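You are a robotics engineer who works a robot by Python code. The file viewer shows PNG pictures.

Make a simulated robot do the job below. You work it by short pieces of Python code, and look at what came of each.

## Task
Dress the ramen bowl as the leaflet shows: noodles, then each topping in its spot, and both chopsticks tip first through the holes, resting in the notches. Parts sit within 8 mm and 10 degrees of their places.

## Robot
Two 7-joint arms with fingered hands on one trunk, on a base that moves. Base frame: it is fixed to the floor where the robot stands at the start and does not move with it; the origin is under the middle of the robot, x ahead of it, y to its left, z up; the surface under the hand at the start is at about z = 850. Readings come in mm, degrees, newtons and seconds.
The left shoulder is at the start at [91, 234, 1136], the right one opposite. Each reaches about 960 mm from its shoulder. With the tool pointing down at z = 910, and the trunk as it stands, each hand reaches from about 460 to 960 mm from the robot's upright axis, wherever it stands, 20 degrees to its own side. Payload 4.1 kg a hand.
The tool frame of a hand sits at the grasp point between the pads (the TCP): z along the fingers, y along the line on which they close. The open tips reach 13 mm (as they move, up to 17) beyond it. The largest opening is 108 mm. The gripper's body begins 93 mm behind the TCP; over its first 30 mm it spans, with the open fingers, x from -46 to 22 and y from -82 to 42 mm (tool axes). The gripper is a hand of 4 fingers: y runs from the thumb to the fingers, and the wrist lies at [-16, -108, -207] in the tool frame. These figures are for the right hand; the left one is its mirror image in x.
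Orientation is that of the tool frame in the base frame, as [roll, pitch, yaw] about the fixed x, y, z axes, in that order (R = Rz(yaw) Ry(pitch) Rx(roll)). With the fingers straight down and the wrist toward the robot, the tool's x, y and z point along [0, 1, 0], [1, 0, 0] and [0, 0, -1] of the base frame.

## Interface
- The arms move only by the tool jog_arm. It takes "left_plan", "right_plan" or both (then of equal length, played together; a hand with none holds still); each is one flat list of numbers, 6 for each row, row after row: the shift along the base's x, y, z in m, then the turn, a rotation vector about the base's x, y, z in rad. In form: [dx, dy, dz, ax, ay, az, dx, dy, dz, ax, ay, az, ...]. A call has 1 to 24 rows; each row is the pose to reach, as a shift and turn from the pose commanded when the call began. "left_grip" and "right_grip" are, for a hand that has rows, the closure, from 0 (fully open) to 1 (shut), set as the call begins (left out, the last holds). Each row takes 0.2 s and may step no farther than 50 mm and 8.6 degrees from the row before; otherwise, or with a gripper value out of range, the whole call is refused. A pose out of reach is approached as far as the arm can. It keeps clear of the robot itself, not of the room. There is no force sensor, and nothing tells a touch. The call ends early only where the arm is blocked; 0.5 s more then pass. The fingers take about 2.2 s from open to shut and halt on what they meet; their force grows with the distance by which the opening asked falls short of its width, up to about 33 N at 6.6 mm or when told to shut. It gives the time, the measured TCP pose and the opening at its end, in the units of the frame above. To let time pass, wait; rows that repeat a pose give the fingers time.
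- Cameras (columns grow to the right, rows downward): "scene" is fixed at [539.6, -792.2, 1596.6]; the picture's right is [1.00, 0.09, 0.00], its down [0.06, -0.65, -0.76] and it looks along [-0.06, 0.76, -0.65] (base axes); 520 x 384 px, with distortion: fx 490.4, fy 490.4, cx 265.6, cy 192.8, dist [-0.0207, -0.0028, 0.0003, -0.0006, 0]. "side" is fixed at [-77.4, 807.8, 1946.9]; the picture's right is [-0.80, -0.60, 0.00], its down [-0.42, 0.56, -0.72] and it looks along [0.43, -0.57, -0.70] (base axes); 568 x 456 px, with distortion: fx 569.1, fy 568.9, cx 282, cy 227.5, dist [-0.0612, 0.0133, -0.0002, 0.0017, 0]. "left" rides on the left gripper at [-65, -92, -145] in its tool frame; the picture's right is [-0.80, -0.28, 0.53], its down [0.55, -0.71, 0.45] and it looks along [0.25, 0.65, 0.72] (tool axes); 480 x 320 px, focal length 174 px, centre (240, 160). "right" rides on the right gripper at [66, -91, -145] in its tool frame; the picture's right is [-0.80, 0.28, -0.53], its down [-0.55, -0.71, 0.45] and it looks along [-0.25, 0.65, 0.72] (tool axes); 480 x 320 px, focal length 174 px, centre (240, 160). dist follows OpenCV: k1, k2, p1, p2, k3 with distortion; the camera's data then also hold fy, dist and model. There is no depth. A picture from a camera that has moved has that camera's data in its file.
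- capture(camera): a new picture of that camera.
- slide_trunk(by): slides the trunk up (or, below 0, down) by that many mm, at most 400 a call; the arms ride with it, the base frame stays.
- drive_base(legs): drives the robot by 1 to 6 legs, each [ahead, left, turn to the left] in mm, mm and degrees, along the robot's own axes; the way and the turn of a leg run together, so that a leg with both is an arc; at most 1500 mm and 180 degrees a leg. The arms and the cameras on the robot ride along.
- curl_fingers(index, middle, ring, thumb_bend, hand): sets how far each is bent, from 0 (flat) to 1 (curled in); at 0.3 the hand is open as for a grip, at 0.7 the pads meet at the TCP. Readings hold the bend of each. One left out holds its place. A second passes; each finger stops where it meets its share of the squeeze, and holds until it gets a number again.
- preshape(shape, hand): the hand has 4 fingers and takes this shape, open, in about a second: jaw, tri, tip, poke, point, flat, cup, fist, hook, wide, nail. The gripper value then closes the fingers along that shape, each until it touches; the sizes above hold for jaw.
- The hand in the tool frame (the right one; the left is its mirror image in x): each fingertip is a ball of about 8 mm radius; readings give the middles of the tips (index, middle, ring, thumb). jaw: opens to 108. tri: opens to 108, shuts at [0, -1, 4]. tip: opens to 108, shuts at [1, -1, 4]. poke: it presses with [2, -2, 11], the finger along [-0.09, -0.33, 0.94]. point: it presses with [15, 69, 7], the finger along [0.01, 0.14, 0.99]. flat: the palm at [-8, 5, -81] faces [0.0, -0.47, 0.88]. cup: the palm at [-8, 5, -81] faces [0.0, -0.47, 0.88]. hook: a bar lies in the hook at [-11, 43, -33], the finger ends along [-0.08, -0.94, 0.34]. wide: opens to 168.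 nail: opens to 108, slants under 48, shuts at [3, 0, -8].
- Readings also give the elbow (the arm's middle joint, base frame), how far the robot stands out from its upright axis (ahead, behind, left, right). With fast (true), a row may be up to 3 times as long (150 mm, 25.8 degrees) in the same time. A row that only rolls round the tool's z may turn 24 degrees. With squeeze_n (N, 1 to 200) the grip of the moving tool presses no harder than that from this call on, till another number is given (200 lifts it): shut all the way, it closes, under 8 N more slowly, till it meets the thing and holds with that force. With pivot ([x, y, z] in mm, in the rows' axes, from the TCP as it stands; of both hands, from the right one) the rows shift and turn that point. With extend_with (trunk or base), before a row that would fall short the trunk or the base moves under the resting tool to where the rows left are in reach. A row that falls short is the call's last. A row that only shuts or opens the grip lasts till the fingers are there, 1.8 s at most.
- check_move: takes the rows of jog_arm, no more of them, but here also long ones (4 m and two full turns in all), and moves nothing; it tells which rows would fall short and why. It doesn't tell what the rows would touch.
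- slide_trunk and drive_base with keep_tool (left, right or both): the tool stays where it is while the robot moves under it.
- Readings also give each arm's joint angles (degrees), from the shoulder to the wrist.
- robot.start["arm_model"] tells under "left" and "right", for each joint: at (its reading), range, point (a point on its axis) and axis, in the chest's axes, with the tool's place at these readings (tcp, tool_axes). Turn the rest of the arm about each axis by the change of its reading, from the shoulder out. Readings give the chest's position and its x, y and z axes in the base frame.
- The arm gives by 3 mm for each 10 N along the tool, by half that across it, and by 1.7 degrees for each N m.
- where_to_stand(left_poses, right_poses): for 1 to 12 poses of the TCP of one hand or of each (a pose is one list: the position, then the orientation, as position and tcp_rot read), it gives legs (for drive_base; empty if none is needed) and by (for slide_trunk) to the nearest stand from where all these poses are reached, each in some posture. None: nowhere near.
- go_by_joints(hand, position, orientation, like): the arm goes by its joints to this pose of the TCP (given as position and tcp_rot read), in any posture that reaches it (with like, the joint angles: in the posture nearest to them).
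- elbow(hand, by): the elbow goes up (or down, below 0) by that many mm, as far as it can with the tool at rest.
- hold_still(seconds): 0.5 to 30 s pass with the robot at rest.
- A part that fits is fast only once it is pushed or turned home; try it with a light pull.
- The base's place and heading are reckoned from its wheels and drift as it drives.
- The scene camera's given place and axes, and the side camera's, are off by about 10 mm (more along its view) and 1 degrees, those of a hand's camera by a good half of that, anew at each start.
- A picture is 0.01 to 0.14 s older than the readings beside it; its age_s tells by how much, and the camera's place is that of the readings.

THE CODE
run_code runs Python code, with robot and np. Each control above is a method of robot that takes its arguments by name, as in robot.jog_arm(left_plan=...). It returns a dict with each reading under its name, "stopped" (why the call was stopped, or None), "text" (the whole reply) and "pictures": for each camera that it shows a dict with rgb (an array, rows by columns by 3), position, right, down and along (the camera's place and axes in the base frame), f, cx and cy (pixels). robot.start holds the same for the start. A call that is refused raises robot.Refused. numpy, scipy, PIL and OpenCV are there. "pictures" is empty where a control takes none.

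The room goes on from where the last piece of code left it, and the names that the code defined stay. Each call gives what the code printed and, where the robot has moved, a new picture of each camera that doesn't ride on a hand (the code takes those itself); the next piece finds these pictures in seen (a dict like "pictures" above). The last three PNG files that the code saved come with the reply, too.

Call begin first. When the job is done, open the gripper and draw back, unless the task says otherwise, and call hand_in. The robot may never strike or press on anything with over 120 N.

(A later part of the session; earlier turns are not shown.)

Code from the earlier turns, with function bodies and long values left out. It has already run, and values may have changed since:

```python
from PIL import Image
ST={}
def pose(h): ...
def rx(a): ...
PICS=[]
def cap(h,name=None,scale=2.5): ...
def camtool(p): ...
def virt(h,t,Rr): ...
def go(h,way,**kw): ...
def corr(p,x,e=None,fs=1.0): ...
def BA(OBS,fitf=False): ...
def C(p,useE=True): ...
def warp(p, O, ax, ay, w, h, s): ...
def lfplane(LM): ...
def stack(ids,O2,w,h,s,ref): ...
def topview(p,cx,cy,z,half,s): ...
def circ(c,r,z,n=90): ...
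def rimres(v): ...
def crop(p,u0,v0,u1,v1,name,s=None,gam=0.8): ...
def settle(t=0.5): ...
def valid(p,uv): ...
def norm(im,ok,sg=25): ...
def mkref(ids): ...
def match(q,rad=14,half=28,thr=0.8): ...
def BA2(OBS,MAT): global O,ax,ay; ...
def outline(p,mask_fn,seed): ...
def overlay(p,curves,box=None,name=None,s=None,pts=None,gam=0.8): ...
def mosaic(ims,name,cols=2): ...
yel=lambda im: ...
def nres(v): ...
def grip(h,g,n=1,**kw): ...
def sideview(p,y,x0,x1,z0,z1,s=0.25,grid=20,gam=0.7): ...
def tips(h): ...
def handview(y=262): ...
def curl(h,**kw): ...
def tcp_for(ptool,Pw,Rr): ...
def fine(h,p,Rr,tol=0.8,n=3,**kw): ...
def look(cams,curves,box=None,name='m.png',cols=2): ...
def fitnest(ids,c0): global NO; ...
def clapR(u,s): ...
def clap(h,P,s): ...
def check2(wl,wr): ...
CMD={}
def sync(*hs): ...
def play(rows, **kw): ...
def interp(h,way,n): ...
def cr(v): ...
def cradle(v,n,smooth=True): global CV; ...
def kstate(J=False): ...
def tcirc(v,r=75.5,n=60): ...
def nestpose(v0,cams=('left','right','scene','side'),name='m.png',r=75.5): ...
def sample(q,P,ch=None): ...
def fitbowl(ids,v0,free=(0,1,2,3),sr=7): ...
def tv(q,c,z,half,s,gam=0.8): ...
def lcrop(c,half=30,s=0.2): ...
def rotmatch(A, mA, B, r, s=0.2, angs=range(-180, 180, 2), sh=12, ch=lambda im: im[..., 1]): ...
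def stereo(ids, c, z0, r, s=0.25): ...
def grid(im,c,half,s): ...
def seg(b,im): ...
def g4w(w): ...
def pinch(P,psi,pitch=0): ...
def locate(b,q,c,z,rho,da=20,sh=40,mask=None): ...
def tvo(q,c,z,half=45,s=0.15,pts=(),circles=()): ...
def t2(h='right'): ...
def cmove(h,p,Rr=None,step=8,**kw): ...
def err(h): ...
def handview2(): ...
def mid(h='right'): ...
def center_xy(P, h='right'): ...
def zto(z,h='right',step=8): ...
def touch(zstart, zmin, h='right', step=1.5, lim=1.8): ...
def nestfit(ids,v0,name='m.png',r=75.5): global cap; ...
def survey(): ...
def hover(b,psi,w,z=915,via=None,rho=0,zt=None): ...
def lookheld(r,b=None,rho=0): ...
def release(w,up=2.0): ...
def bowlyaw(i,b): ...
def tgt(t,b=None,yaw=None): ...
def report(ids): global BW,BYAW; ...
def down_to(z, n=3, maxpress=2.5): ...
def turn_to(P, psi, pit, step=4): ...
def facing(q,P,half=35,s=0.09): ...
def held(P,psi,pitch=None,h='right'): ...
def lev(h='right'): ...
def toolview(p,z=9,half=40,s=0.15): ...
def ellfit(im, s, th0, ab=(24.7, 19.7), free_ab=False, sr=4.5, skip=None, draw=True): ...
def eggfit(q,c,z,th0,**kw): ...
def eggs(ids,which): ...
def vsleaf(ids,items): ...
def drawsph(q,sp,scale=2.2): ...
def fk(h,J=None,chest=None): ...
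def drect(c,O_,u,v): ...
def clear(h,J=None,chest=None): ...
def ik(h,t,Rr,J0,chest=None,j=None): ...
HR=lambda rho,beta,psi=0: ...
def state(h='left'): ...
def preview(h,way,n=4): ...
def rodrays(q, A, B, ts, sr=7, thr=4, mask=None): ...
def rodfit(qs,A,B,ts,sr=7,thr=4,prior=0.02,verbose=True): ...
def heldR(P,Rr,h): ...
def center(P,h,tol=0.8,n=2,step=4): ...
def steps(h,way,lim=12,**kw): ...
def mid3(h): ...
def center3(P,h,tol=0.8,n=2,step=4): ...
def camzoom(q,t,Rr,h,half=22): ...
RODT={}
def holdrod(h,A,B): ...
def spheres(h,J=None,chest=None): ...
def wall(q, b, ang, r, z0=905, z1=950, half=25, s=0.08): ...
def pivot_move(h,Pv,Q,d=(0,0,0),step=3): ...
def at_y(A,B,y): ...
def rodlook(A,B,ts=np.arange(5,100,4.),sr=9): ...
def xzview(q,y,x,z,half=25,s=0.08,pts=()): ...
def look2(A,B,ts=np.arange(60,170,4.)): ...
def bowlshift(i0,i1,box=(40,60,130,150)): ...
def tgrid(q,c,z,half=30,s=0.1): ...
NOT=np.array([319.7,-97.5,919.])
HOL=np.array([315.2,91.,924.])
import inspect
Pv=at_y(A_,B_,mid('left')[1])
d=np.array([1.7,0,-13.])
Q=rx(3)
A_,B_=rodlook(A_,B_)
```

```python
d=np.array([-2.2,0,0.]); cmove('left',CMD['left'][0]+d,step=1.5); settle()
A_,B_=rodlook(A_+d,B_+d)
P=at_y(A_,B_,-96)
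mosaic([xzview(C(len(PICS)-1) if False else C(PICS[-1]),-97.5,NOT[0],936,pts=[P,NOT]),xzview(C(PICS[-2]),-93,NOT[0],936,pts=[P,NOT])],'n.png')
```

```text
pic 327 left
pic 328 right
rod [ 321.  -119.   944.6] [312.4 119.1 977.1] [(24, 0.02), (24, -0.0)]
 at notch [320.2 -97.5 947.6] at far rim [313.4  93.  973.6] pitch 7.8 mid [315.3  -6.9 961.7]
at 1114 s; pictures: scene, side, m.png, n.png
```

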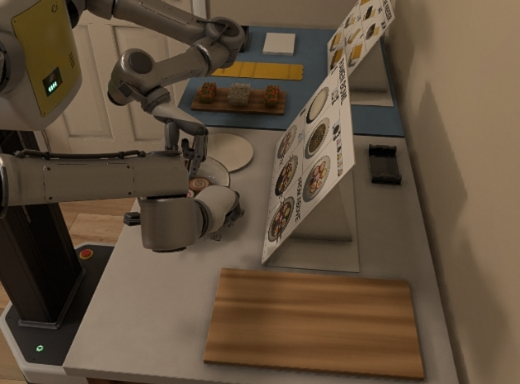

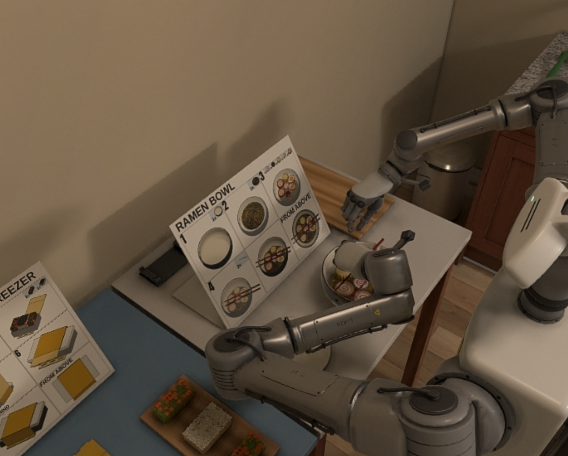

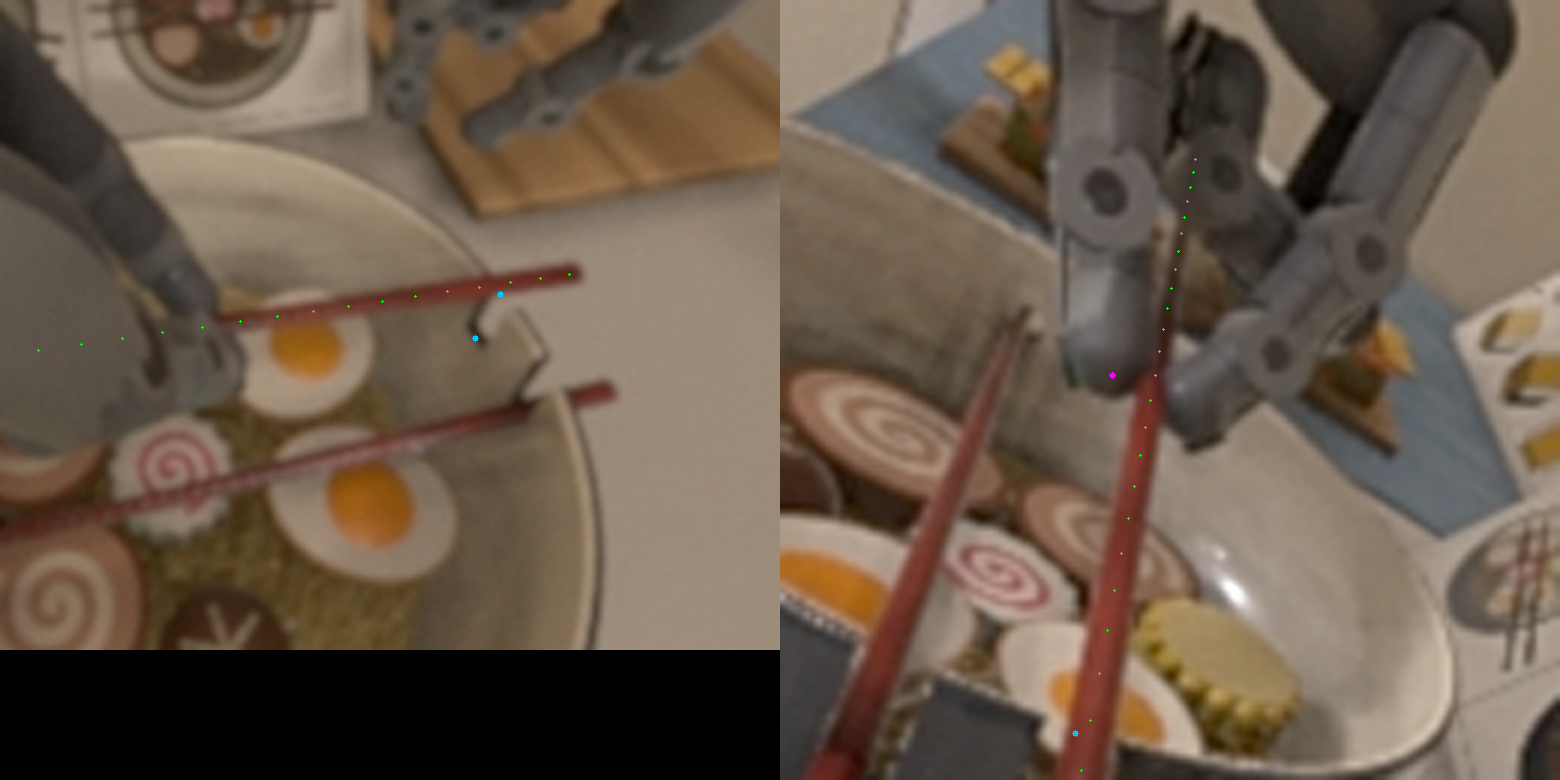

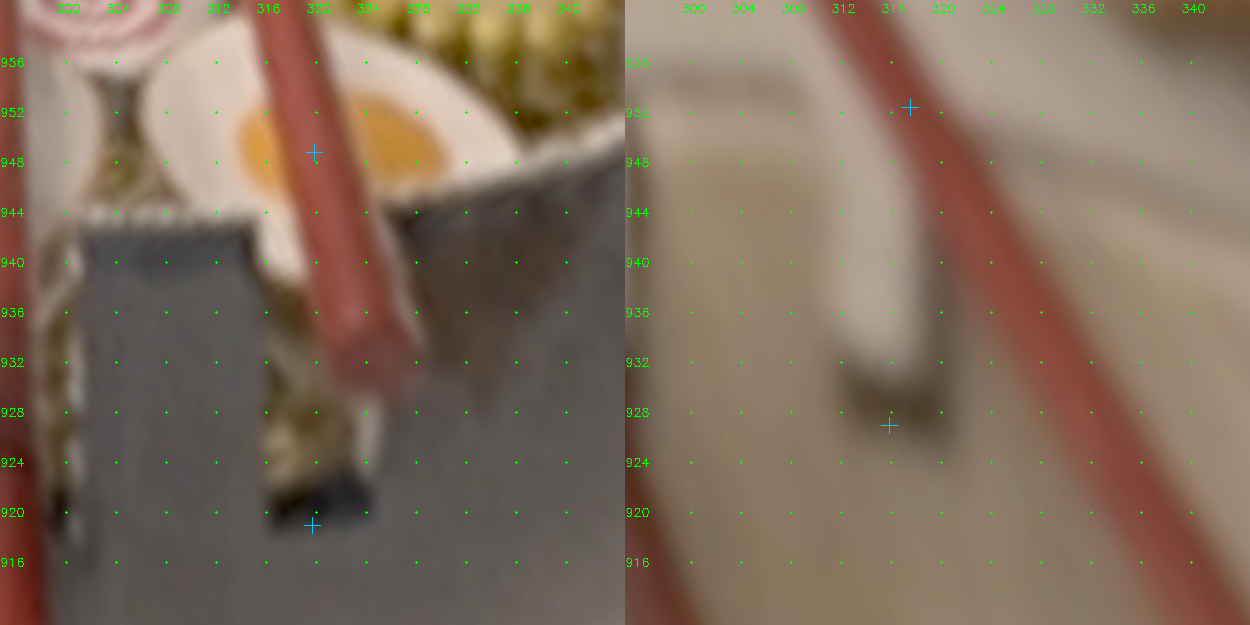

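```python
i0=len(PICS)-1
d=np.array([0,0,-10.]); cmove('left',CMD['left'][0]+d,step=1.5); settle()
A_,B_=rodlook(A_+d,B_+d); print('bowl shift',bowlshift(i0,len(PICS)-1))
P=at_y(A_,B_,-96)
mosaic([xzview(C(PICS[-1]),-97.5,NOT[0],936,pts=[P,NOT]),xzview(C(PICS[-2]),-93,NOT[0],936,pts=[P,NOT])],'n.png')
```

```text
pic 329 left
pic 330 right
rod [ 319.3 -119.4  937.1] [311.2 118.7 969.7] [(24, -0.02), (24, 0.02)]
 at notch [318.5 -97.5 940.1] at far rim [312.1  93.  966.1] pitch 7.8 mid [314.9  -6.  953.6]
bowl shift [0.01 0.07]
at 1116 s; pictures: scene, side, m.png, n.png
```

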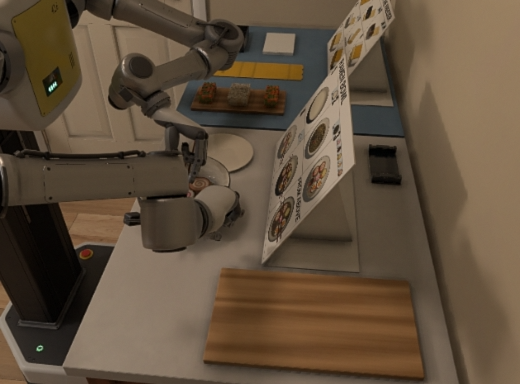

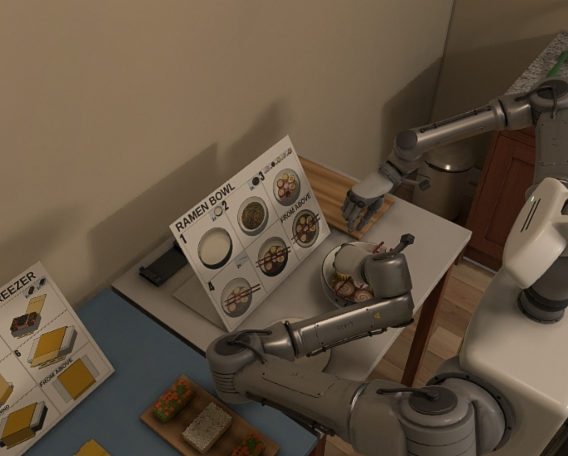

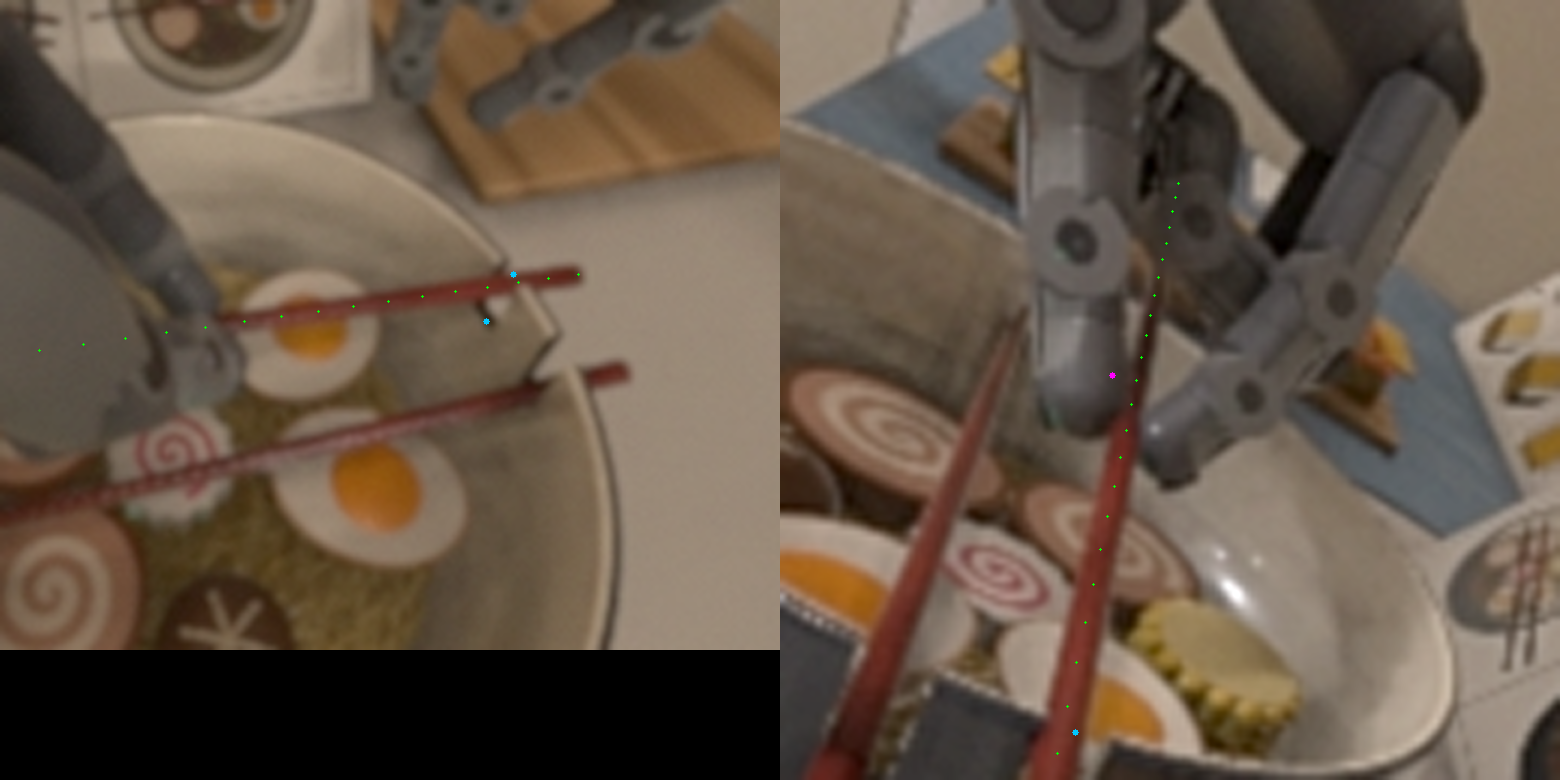

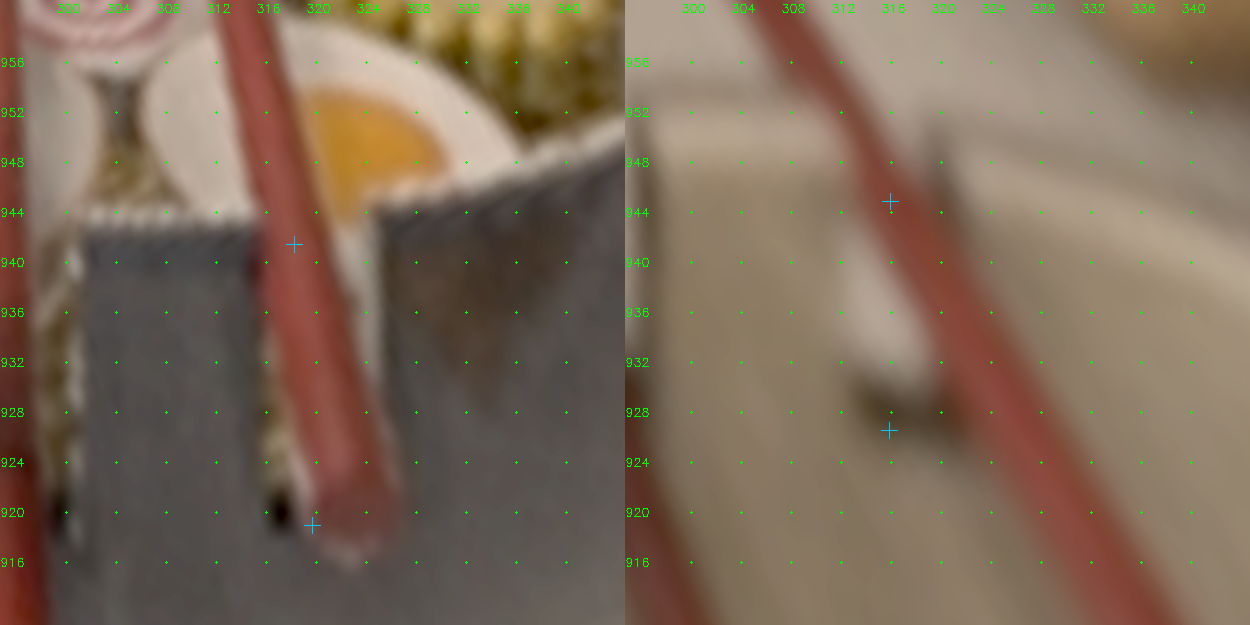

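```python
d=np.array([1.6,0,-11.]); cmove('left',CMD['left'][0]+d,step=1.5); settle()
A_,B_=rodlook(A_+d,B_+d); print('bowl shift',bowlshift(i0,len(PICS)-1))
P=at_y(A_,B_,-96)
mosaic([xzview(C(PICS[-1]),-97.5,NOT[0],936,pts=[P,NOT]),xzview(C(PICS[-2]),-93,NOT[0],936,pts=[P,NOT])],'n.png'); print(tips('left').round(1))
```

```text
pic 331 left
pic 332 right
rod [ 322.1 -118.9  923. ] [313.8 119.1 956.5] [(22, -0.01), (24, -0.04)]
 at notch [321.3 -97.5 926. ] at far rim [314.7  93.  952.9] pitch 8.0 mid [315.7  -8.4 941.4]
bowl shift [0.06 0.06]
[[324.7  -8.2 941.2]
 [308.1  34.1 987.2]
 [303.3  53.  983.7]
 [306.8  -8.6 941.5]]
at 1119 s; pictures: scene, side, m.png, n.png
```

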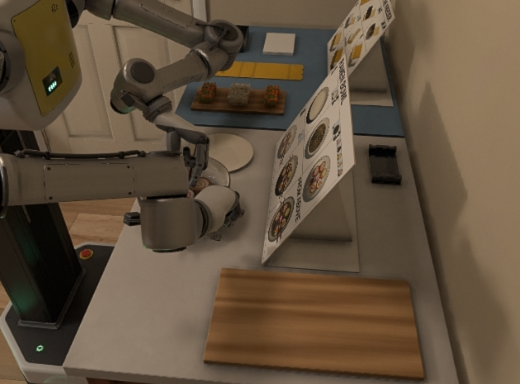

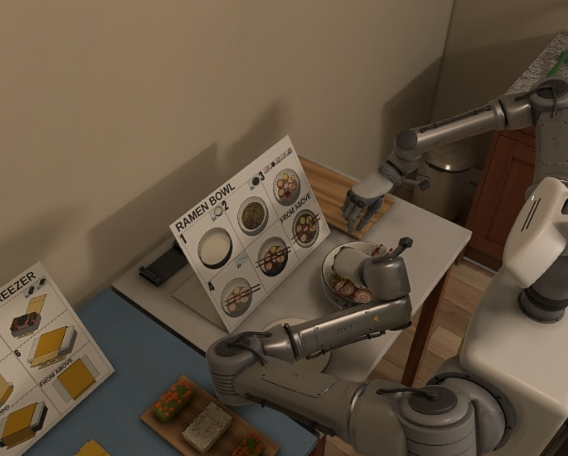

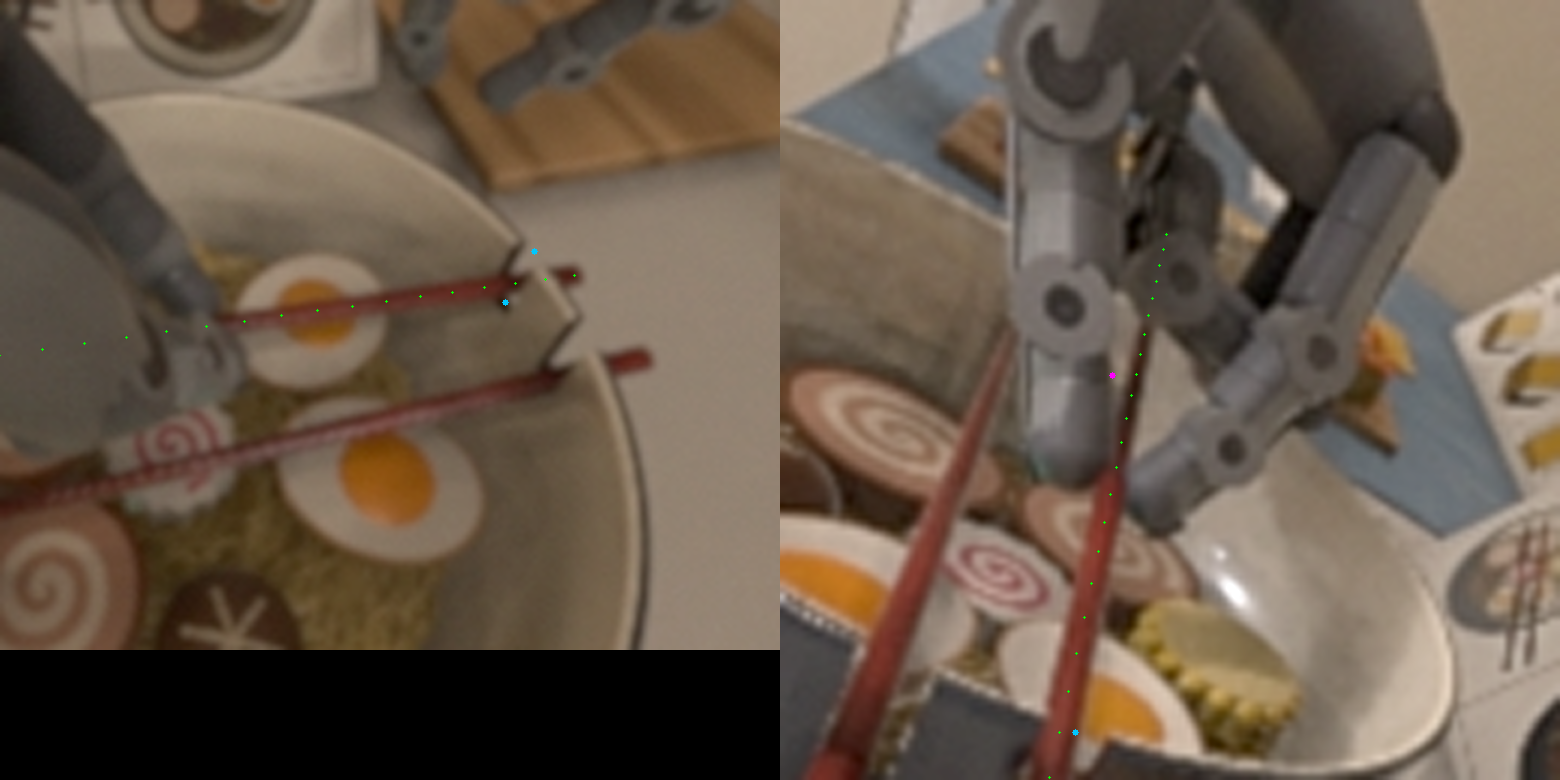

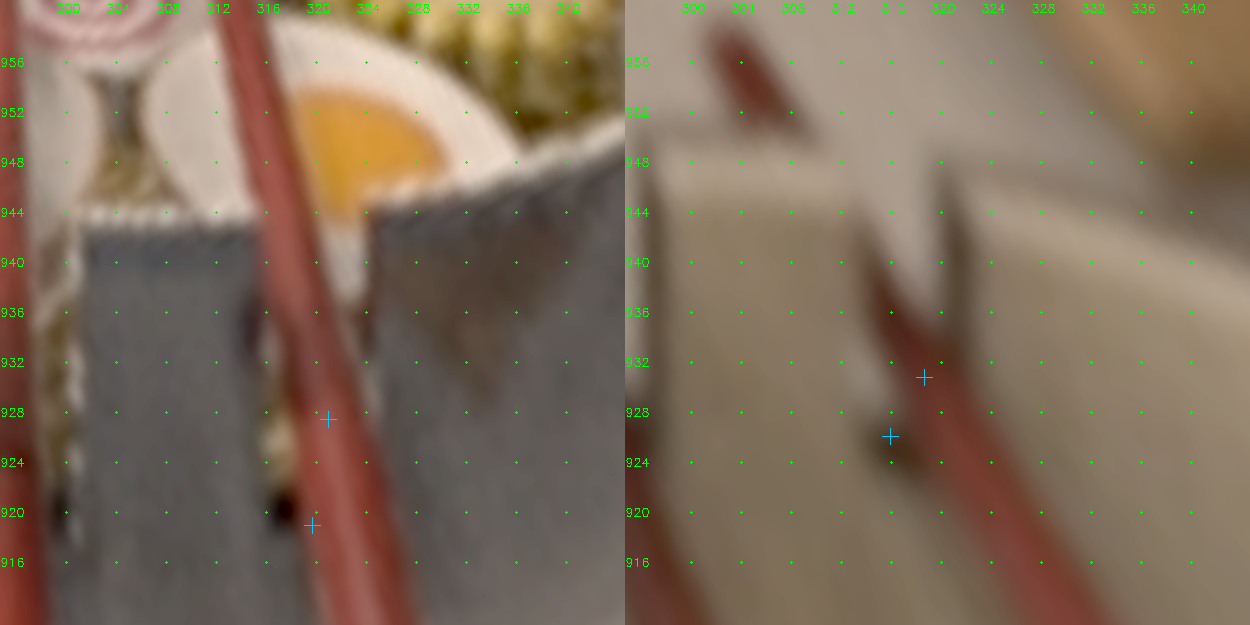

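```python
Pv=at_y(A_,B_,mid('left')[1]); d=np.array([-0.4,0,-5.]); Q=rx(-1.2)
pivot_move('left',Pv,Q,d,step=1.2)
A_,B_=[Pv+Q.apply(P-Pv)+d for P in (A_,B_)]
A_,B_=rodlook(A_,B_); print('bowl shift',bowlshift(i0,len(PICS)-1)); print(tips('left').round(1), ST['left_width'])
```

```text
pic 333 left
pic 334 right
rod [ 321.5 -119.3  920.3] [314.2 118.9 952.9] [(21, -0.07), (24, -0.02)]
 at notch [320.8 -97.5 923.2] at far rim [315.   93.  949.4] pitch 7.8 mid [318.2  -7.6 936.8]
bowl shift [-0.35 -0.18]
[[327.1  -7.3 936.7]
 [310.7  35.9 981.7]
 [306.   54.7 977.8]
 [309.3  -7.8 937. ]] 1.0
at 1121 s; pictures: scene, side, m.png
```

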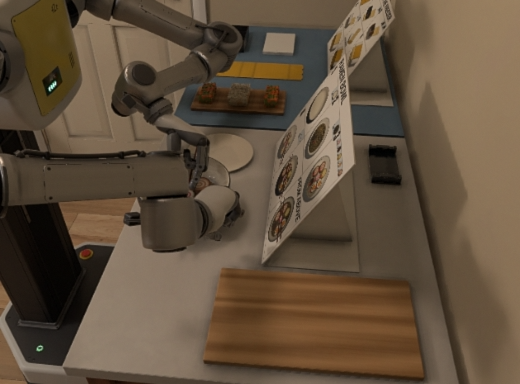

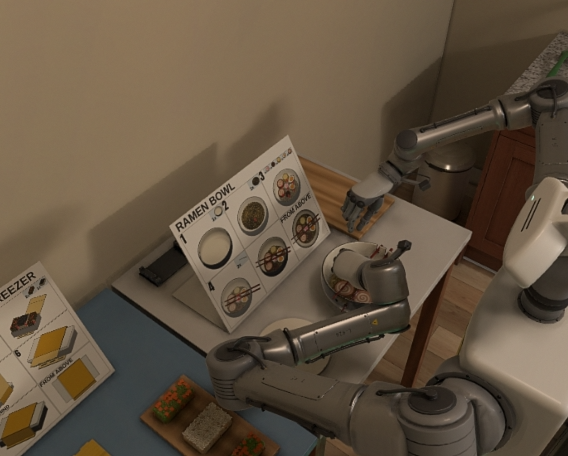

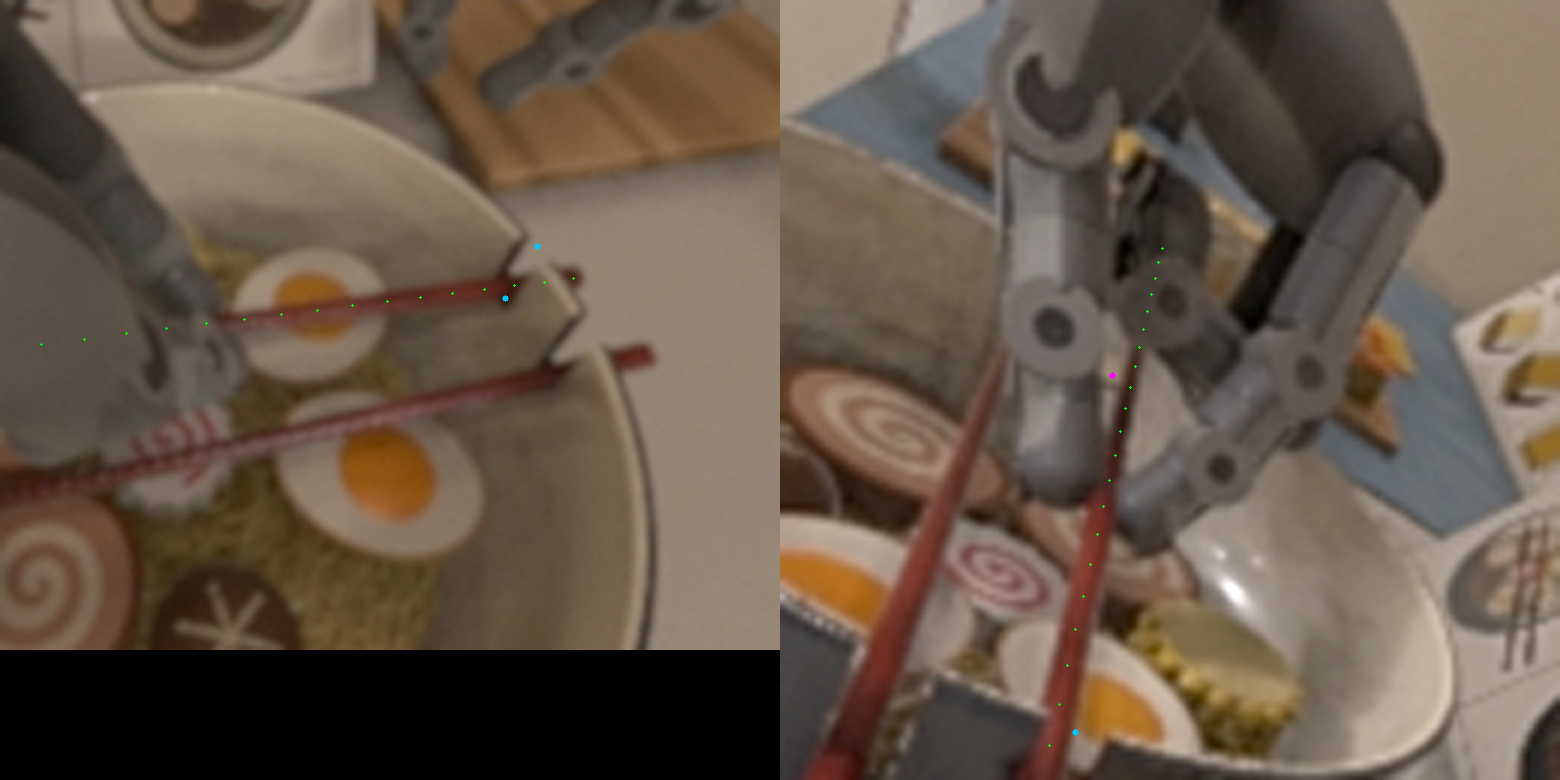

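```python
Pv=at_y(A_,B_,mid('left')[1]); d=np.array([0,0,-1.5]); Q=rx(-3)
pivot_move('left',Pv,Q,d,step=1.2)
A_,B_=[Pv+rx(-1).apply(P-Pv)+d for P in (A_,B_)]
A_,B_=rodlook(A_,B_); print('bowl shift',bowlshift(i0,len(PICS)-1)); print(tips('left').round(1), ST['left_width']); print(pose('left')[1].as_euler('xyz',degrees=True), HR(37,0,4).as_euler('xyz',degrees=True))
```

```text
pic 335 left
pic 336 right
rod [ 320.8 -119.8  923.1] [313.1 119.3 948.3] [(21, 0.01), (24, 0.02)]
 at notch [320.1 -97.5 925.4] at far rim [313.9  93.  945.5] pitch 6.0 mid [315.7  -8.  934.7]
bowl shift [-0.37 -0.18]
[[324.6  -7.8 934.5]
 [308.1  37.6 977.4]
 [303.4  56.2 972.6]
 [306.8  -8.2 934.9]] 1.1
[180.   38.1  94.3] [180.  37.  94.]
at 1123 s; pictures: scene, side, m.png
```

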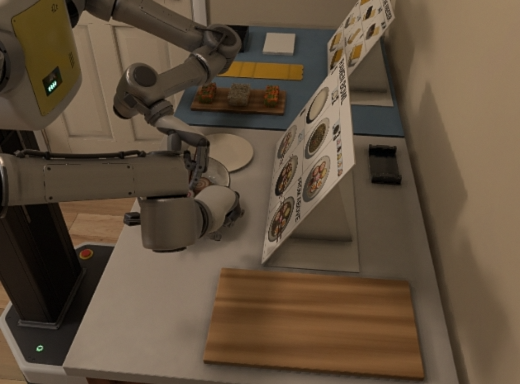

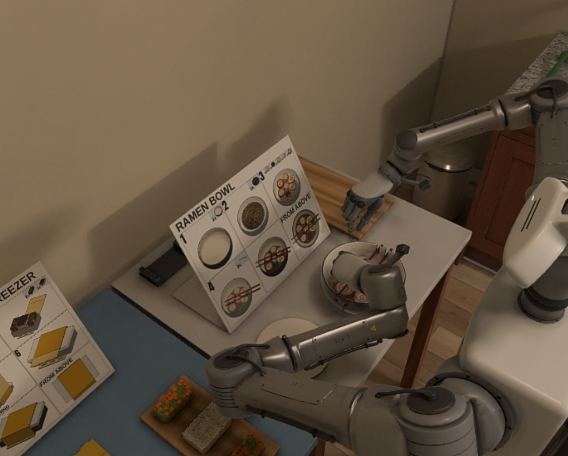

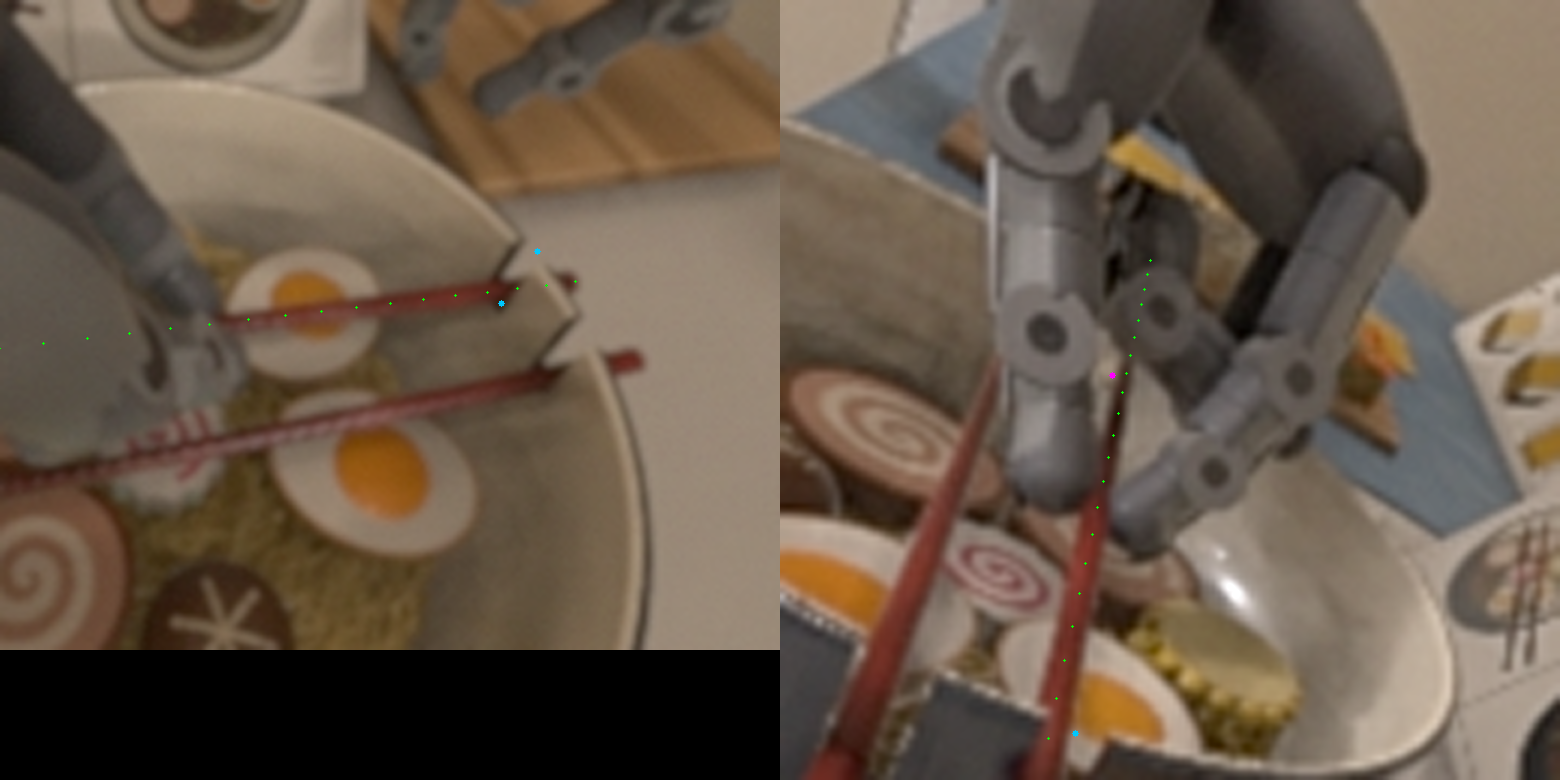

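```python
grip('left',g4w(12),n=3,squeeze_n=200); settle(); RODT.clear()
A_,B_=rodlook(A_,B_); print('bowl shift',bowlshift(i0,len(PICS)-1)); print(tips('left').round(1), ST['left_width'])
```

```text
left grip 0.8648648648648649 w 15.6 [0.64, 0.93, 0.95, 0.64] [[-1.5, 15.1, 4.0], [9.4, -4.5, -51.1], [26.8, -7.5, -60.0], [0.1, -15.5, 3.5]] 
pic 337 left
pic 338 right
rod [ 320.4 -119.4  918.7] [313.  119.  950.9] [(20, -0.02), (24, -0.01)]
 at notch [319.7 -97.5 921.7] at far rim [313.8  93.  947.3] pitch 7.7 mid [315.6  -7.7 934.9]
bowl shift [0.03 0.12]
[[330.9  -7.3 935.2]
 [308.2  33.7 971.8]
 [303.8  52.6 968.1]
 [300.3  -8.  934.6]] 15.6
at 1125 s; pictures: scene, side, m.png
```

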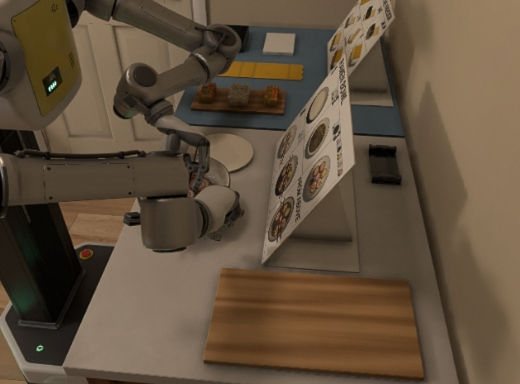

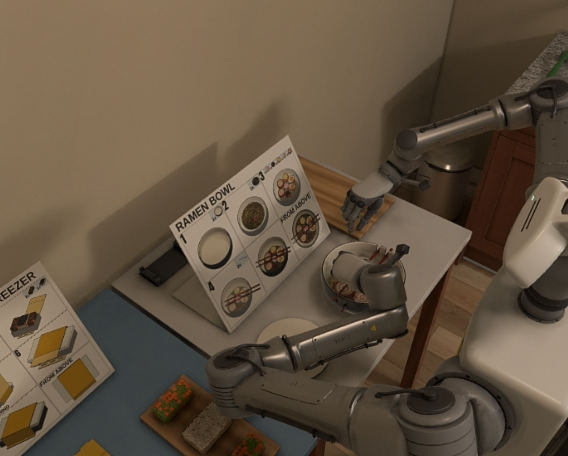

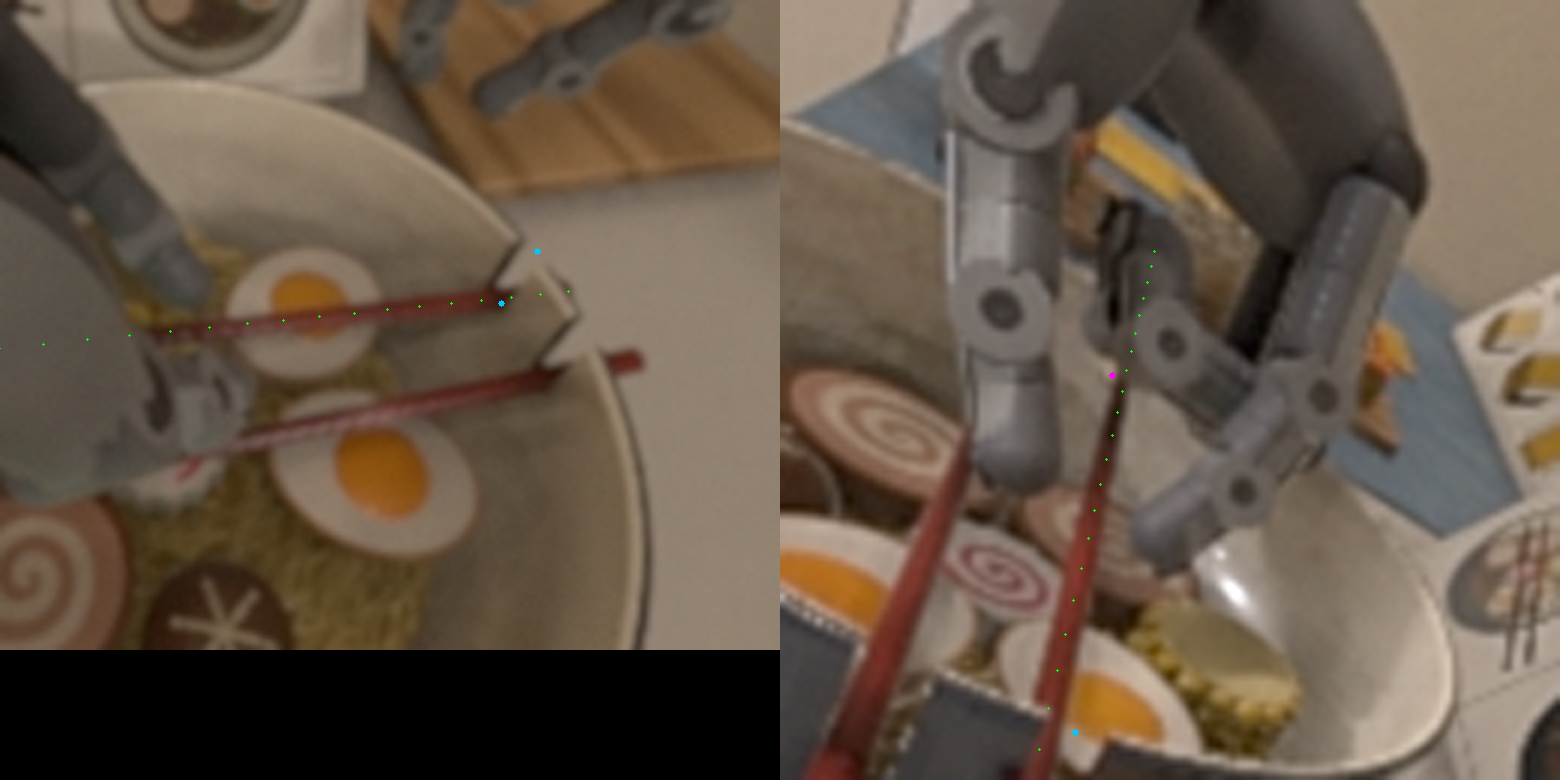

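```python
cmove('left',CMD['left'][0]+[0,0,14],step=3); cmove('left',CMD['left'][0]+[0,0,26],step=6); settle(); state('left')
A_,B_=rodlook(A_,B_,ts=np.arange(5,200,5.)); print('bowl shift',bowlshift(i0,len(PICS)-1))
Pp=at_y(A_,B_,60); print(Pp)
way=[heldR([Pp[0],25,985],HR(18,0,2),'left'),heldR([Pp[0],60,975],HR(-3,0,1),'left')]
preview('left',way+[heldR(Pp+[0,0,1],HR(-3,0,1),'left'),heldR([316,26,925],HR(-3,0,1),'left'),heldR([316,60,925],HR(-3,0,1),'left')])
```

```text
left [315.9  -4.5 977.5] J [ 67.  19. -82. 132.  15. -93. 137.] elb [ 320.  437. 1058.] chest 1194.0 {'food': (89, 'elbow')}
pic 339 left
pic 340 right
rod [ 320.5 -119.5  919.4] [313.3 119.8 945. ] [(20, -0.06), (39, 0.01)]
 at notch [319.8 -97.5 921.8] at far rim [314.1  93.  942.1] pitch 6.1 mid [315.9  -7.4 975. ]
bowl shift [0.11 0.14]
[315.117  60.    938.604]
  preview [315.  27. 988.] e 0.0 [  77.   19.  -78.  132.   37. -104.  129.] {}
  preview [315.  61. 979.] e 0.0 [  84.   16.  -80.  129.   53. -113.  124.] {}
  preview [315.  61. 943.] e 0.0 [  82.   15.  -85.  127.   48. -111.  124.] {}
  preview [316.  27. 929.] e 0.0 [  82.   10.  -86.  121.   48. -109.  124.] {}
  preview [316.  61. 929.] e 0.0 [  81.   15.  -86.  126.   47. -110.  124.] {}
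every row is in reach
at 1128 s; pictures: scene, side, m.png
```

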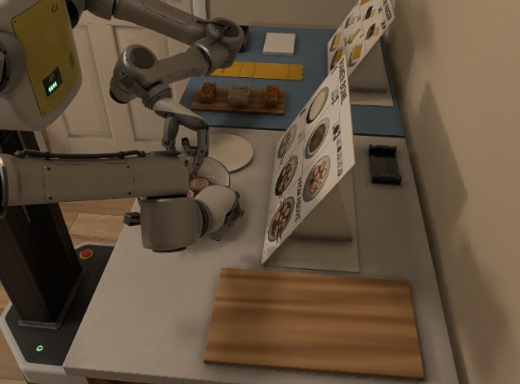

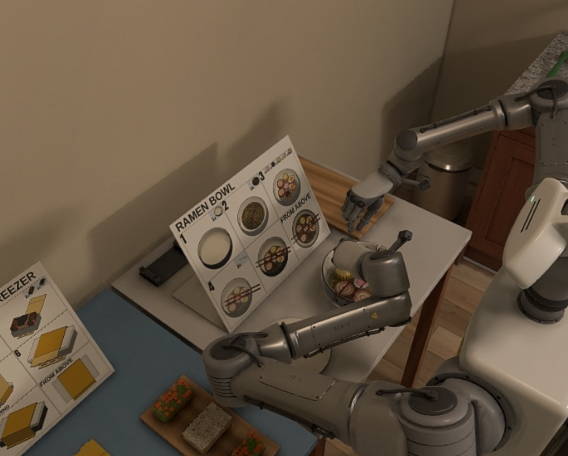

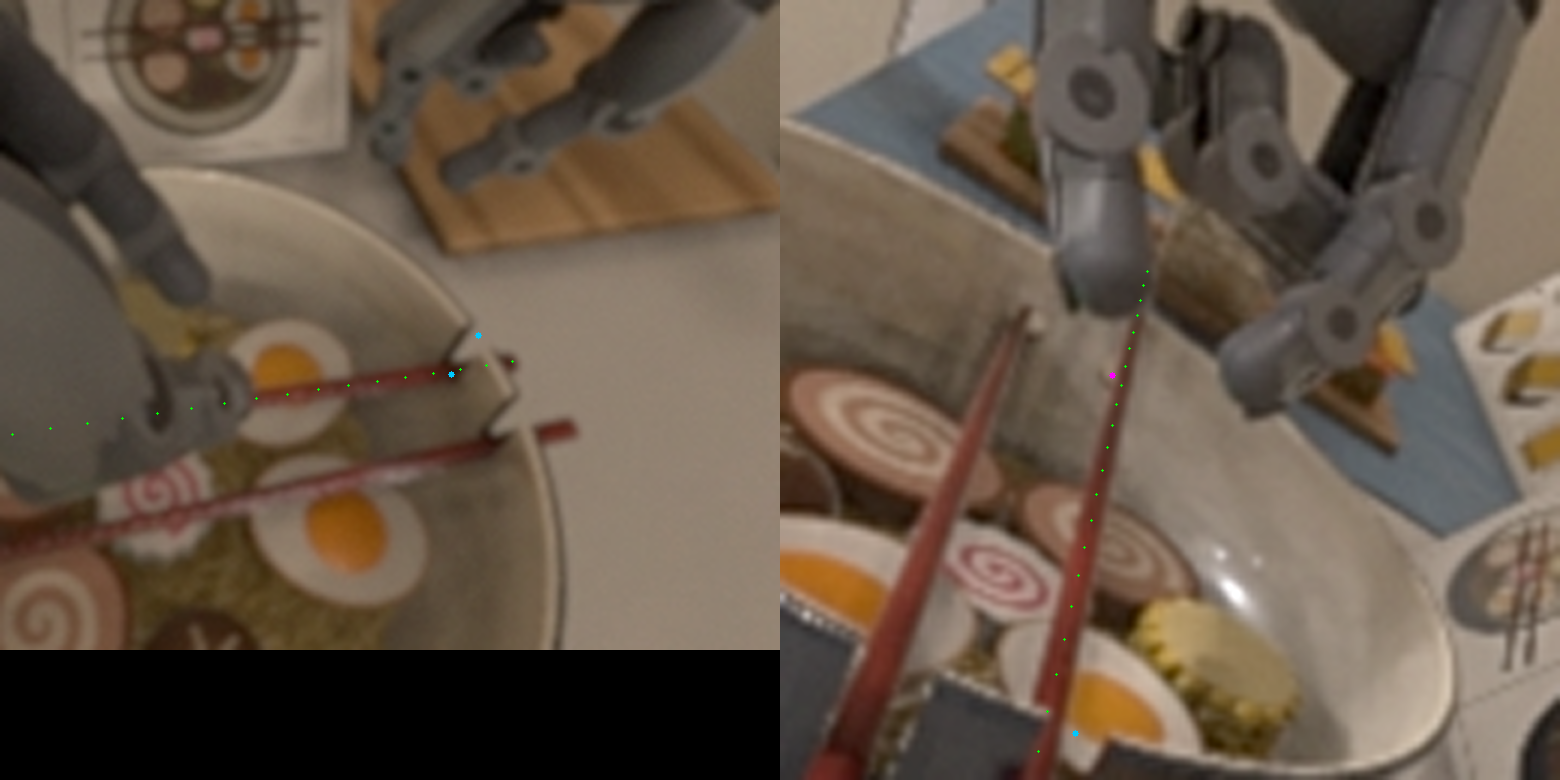

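```python
steps('left',way,step=12,astep=4); sync('left') if 'h' in inspect.signature(sync).parameters else None
settle(); print(mid('left').round(1), CMD['left'][0], pose('left')[0])
A_,B_=look2(A_,B_,ts=np.arange(20,170,4.)); print('bowl shift',bowlshift(i0,len(PICS)-1)); print(at_y(A_,B_,60),at_y(A_,B_,95))
Image.fromarray(PICS[-2]['rgb']).resize((1200,800),Image.LANCZOS).save('l.png')
```

```text
left [316.2  27.5 989.5] J [  79.   19.  -79.  133.   38. -103.  131.] elb [ 342.  414. 1136.] chest 1191.6 {}
left [313.6  59.4 979.3] J [  95.   18.  -87.  130.   58. -104.  131.] elb [ 342.  372. 1242.] chest 1197.3 {}
[313.4  58.8 975.5] [315.3    -5.154 977.728] [313.6  59.3 979.1]
pic 341 left
pic 342 right
rod [ 320.6 -119.4  919.3] [314.3 120.4 939.4] [(37, -0.01), (38, -0.01)]
 mid [313.4  58.8 975.5] w 15.6 rod at pinch [  2.6   0.  -41.2] at notch [320.  -97.5 921.1] tips gap 30.8
bowl shift [-0.39 -0.29]
[315.91   60.    934.318] [314.999  95.    937.256]
at 1132 s; pictures: scene, side, m.png, l.png
```

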